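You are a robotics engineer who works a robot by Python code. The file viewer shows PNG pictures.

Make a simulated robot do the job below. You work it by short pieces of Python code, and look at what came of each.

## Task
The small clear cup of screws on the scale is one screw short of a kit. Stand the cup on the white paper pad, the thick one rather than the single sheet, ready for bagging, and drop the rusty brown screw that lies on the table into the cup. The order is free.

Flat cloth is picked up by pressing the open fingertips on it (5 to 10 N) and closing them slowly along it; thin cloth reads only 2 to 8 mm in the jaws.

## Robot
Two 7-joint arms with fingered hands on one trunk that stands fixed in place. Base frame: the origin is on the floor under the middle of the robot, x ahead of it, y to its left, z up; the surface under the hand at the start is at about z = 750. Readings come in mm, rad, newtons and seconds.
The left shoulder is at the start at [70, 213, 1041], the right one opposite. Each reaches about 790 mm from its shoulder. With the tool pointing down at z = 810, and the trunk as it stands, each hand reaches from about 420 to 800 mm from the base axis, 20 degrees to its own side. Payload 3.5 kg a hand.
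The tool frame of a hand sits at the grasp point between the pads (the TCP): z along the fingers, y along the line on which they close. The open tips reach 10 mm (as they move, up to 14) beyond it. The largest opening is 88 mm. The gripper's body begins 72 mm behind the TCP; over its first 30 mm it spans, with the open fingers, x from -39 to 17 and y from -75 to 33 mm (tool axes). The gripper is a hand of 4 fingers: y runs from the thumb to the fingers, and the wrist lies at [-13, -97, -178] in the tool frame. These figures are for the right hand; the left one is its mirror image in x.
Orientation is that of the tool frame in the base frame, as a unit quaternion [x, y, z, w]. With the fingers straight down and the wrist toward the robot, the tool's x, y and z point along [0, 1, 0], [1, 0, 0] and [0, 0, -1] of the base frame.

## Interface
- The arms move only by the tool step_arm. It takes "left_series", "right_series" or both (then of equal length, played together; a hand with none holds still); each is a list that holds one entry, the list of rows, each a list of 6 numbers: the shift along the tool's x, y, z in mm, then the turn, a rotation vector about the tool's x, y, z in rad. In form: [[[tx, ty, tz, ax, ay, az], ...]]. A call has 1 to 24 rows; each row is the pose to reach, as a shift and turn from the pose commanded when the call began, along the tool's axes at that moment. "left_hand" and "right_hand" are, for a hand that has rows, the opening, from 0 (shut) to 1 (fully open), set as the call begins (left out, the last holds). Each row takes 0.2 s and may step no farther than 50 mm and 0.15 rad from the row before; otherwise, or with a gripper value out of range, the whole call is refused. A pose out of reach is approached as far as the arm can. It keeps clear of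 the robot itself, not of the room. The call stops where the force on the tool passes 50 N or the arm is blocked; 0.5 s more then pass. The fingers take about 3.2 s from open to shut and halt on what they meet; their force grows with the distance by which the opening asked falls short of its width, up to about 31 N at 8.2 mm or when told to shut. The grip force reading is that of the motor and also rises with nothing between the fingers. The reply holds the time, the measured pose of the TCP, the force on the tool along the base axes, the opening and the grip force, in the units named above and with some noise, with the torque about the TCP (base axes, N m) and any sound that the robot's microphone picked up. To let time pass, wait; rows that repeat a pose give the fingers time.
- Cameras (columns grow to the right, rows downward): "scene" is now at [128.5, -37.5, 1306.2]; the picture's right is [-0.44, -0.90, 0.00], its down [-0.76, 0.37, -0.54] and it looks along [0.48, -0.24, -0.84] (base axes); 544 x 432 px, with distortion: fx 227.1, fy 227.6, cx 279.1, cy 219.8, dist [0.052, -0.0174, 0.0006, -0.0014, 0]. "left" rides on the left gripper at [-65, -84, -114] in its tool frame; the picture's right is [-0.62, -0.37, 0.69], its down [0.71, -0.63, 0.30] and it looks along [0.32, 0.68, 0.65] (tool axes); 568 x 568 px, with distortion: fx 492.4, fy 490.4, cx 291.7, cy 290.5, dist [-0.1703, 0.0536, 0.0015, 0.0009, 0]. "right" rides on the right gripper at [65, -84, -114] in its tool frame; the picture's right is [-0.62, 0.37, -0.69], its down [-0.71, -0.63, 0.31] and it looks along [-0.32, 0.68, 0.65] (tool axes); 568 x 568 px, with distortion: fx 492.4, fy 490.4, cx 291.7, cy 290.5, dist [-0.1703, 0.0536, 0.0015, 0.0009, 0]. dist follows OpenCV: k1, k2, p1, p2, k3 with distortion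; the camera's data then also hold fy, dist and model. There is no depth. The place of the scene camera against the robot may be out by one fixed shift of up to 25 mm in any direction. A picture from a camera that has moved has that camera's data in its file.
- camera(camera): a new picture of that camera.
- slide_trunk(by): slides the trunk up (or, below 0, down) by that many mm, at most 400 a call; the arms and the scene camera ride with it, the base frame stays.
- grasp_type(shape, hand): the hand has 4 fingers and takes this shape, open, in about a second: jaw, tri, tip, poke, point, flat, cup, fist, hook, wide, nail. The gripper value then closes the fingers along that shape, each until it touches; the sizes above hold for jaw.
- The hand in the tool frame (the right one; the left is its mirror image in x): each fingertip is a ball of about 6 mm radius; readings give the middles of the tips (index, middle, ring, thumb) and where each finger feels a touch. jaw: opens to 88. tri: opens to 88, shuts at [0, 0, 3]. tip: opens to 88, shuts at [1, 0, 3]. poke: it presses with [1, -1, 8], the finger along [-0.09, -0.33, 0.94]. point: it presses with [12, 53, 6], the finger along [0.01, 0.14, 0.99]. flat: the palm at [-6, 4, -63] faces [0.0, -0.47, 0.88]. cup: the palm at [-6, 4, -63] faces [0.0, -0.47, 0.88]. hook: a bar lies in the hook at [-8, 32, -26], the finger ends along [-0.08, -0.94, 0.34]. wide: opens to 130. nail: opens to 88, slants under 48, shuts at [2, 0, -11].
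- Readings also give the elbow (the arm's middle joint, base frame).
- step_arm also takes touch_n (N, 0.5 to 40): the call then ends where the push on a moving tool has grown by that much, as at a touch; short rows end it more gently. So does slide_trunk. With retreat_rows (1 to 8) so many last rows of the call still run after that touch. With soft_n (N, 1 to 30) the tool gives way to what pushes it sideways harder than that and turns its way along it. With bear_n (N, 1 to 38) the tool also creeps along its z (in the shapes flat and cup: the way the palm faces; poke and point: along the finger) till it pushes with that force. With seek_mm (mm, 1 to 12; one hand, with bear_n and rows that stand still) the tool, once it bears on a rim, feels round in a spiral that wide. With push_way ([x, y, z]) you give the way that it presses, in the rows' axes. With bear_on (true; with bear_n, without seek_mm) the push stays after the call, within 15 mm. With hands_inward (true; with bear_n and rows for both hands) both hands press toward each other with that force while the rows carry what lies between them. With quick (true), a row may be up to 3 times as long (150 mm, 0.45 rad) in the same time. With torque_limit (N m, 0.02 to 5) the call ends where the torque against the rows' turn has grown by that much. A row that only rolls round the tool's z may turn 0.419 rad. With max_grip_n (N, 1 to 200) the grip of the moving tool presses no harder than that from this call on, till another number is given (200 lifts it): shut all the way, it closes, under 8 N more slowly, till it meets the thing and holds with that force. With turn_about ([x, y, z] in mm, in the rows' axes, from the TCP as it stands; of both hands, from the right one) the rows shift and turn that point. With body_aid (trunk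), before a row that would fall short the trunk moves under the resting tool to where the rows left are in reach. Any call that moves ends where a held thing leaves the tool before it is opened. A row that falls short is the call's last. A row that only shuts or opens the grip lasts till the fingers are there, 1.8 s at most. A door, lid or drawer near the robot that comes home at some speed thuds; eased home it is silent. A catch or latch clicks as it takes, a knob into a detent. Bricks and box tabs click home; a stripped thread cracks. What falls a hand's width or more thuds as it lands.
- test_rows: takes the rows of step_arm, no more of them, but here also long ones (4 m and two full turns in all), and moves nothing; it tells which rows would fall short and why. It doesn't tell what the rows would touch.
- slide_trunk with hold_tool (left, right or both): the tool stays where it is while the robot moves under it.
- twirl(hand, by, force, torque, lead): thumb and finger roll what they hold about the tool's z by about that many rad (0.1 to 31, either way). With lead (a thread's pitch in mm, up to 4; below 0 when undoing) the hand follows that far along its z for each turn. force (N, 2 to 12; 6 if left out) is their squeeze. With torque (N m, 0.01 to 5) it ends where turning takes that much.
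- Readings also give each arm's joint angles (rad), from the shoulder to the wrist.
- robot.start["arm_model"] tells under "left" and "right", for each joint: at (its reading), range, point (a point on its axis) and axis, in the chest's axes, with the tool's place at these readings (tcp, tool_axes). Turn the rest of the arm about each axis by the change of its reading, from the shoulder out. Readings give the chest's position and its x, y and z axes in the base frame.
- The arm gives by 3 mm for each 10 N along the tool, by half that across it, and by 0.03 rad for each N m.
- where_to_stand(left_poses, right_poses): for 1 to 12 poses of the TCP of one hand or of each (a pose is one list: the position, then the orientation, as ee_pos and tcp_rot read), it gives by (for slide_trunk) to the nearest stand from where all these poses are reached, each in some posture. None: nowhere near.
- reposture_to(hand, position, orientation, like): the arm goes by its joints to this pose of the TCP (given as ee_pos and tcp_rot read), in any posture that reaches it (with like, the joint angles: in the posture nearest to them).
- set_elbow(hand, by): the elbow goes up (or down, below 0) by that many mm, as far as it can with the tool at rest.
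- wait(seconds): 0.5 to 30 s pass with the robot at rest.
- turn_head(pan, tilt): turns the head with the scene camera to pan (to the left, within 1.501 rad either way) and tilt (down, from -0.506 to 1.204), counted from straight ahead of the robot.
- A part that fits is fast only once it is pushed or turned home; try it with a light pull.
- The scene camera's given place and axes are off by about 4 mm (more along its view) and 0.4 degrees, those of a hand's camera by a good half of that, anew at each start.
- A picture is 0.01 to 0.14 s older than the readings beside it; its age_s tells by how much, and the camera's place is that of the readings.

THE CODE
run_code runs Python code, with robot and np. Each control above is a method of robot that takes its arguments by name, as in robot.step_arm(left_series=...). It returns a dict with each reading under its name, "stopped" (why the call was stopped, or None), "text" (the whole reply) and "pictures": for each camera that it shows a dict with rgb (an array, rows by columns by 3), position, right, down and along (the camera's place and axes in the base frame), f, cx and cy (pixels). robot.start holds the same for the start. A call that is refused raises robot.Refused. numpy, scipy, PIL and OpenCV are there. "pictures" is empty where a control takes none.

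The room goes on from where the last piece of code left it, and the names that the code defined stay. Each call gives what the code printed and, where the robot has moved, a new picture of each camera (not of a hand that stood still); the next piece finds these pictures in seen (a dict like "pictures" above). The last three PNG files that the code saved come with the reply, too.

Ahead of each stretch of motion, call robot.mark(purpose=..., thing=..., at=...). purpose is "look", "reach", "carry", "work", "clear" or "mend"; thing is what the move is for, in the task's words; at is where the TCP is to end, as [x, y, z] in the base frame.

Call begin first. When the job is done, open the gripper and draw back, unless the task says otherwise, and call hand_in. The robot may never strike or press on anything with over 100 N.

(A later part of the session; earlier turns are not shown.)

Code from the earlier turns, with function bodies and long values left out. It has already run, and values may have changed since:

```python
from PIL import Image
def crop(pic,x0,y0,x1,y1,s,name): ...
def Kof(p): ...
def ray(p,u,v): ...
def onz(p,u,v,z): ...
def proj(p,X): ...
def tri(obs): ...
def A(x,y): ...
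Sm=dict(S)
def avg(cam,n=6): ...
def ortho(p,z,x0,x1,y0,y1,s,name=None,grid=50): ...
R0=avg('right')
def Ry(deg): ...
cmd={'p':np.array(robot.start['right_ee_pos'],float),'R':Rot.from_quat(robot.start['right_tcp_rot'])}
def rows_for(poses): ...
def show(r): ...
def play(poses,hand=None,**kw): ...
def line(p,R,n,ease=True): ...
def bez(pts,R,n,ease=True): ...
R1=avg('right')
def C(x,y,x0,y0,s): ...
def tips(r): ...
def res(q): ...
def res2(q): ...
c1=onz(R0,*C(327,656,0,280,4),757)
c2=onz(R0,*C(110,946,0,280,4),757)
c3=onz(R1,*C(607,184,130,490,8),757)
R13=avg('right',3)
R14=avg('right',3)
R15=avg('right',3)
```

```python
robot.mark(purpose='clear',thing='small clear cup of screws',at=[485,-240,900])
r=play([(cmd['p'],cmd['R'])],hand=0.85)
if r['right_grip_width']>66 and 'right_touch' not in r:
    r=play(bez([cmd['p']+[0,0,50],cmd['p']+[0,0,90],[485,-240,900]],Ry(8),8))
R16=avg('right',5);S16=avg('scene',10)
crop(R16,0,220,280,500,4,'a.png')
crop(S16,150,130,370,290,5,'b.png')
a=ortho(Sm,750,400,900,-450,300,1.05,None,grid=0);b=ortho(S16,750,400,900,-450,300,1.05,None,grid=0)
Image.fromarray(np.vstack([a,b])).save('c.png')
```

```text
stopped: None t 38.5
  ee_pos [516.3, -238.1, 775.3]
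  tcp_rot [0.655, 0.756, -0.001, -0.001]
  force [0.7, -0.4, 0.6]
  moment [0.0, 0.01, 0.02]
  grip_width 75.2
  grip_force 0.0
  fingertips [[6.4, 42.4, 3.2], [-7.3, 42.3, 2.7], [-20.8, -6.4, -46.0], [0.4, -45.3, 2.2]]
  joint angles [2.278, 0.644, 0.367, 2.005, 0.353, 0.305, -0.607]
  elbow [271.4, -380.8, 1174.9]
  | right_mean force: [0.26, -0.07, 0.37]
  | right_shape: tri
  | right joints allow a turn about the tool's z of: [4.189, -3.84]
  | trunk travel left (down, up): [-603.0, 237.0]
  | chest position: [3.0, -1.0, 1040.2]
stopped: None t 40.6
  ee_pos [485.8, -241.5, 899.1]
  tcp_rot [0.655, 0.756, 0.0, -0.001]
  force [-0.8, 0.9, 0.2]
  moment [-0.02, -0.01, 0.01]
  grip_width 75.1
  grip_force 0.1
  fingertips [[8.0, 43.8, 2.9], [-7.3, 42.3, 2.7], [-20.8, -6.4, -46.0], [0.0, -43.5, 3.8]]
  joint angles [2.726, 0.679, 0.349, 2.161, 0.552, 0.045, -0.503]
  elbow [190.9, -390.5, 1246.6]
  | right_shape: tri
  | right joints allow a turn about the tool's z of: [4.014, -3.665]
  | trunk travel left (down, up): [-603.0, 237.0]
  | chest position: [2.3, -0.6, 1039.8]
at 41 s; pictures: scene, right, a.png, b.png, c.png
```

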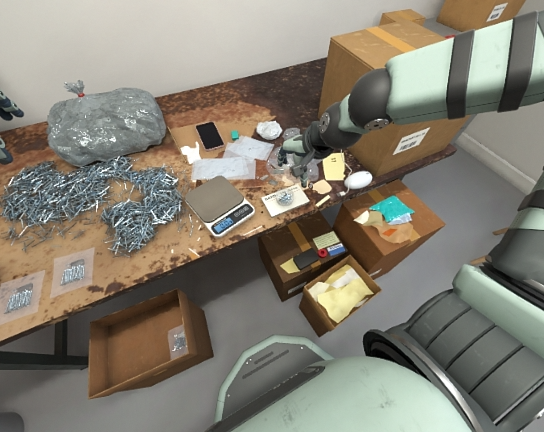

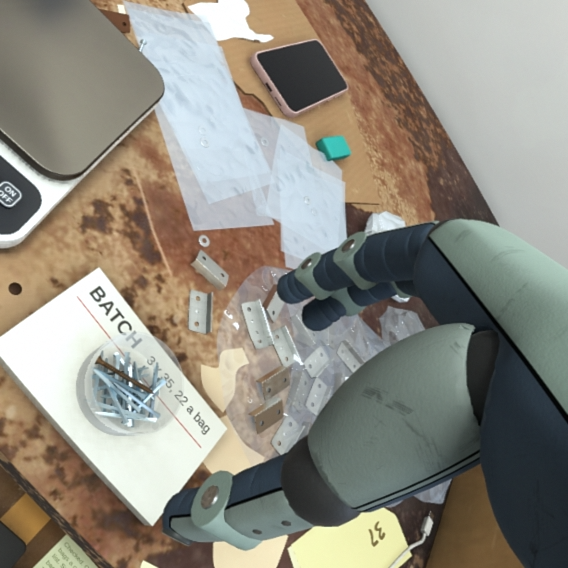

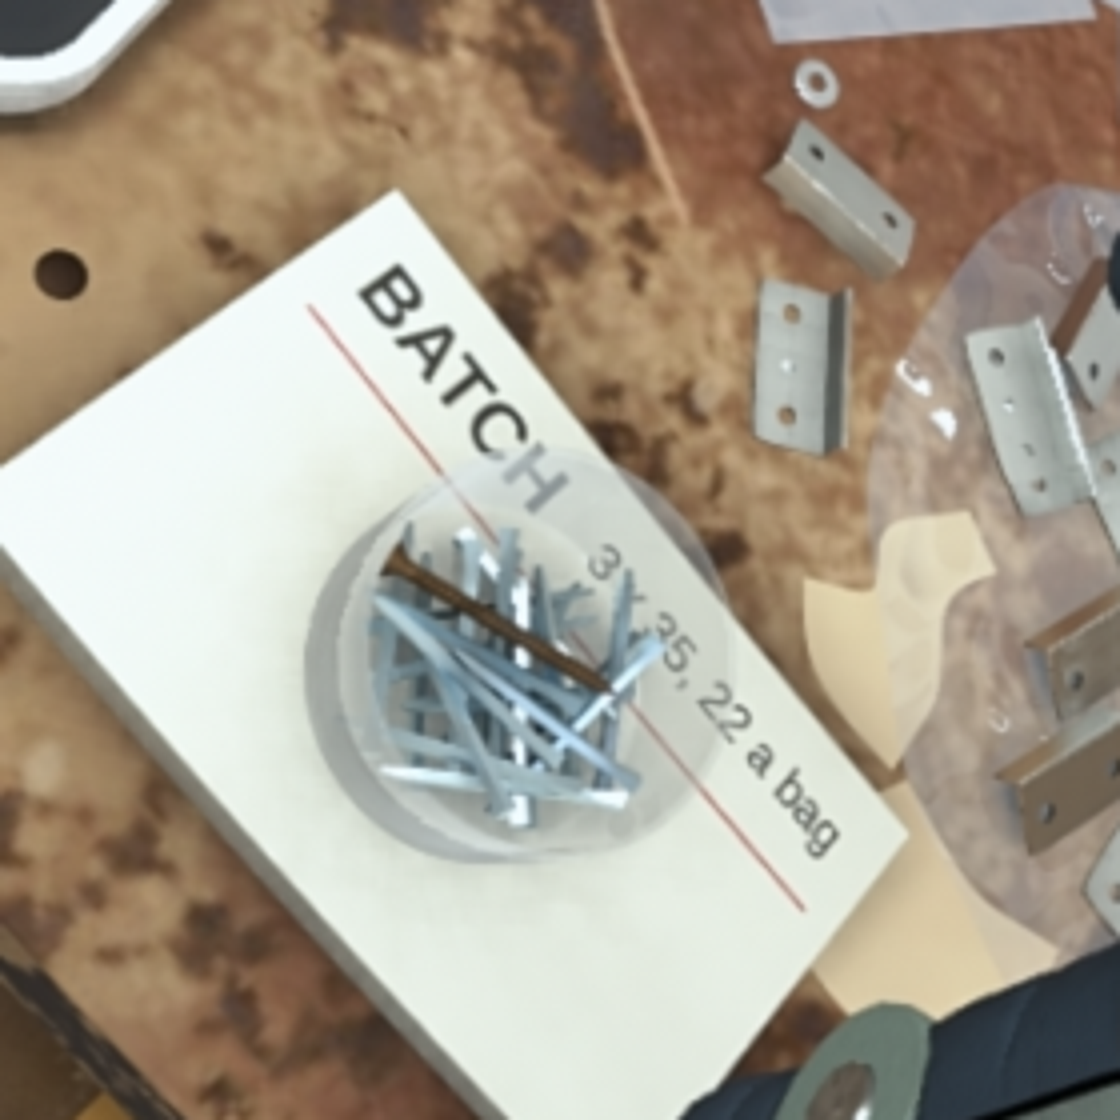

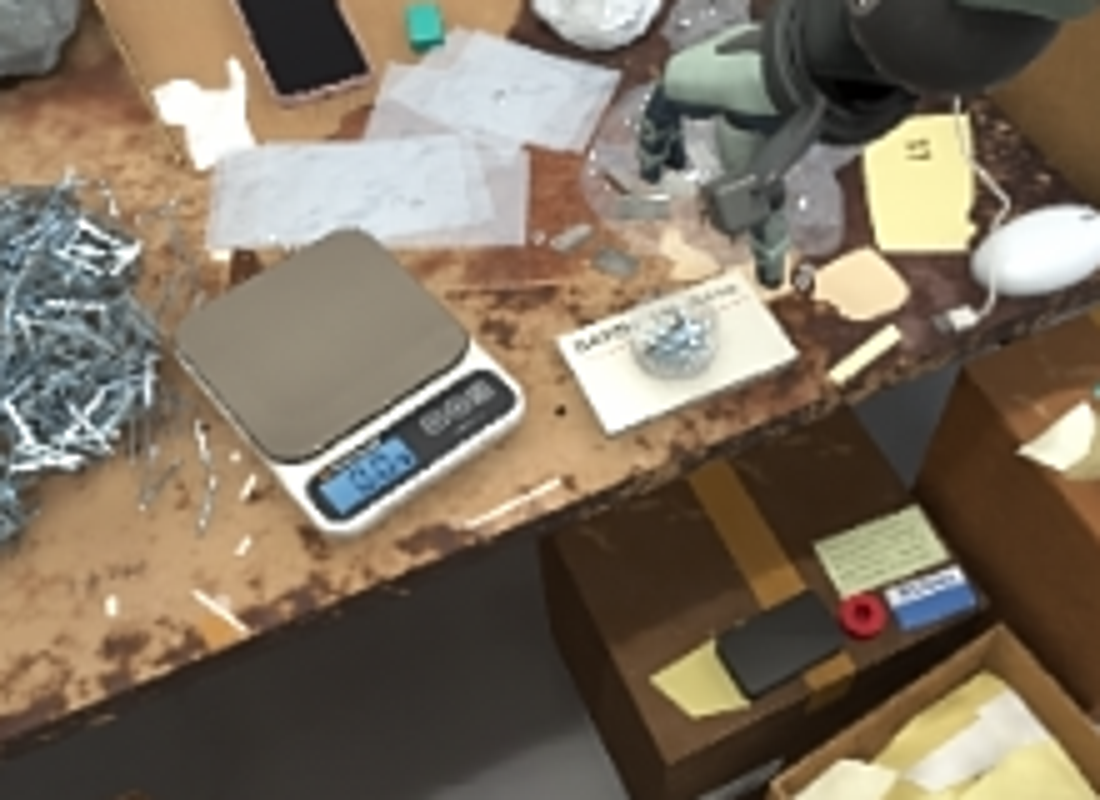

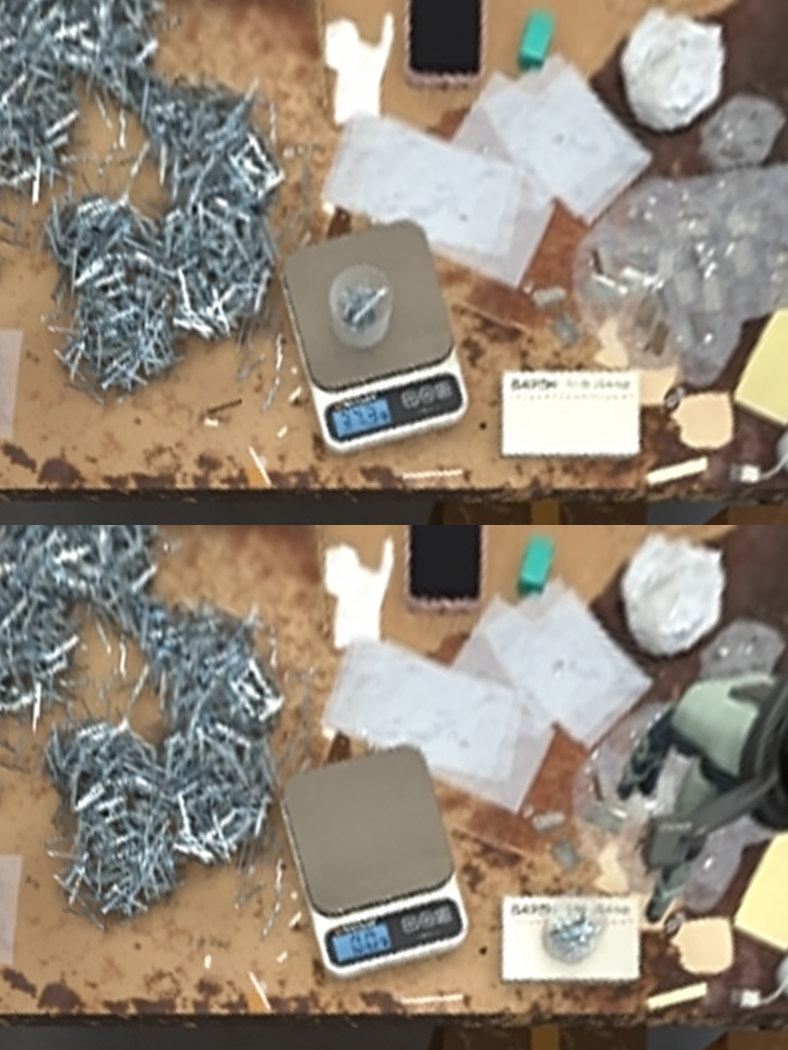

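Request:
hand_in()

```text
Handed in.
```

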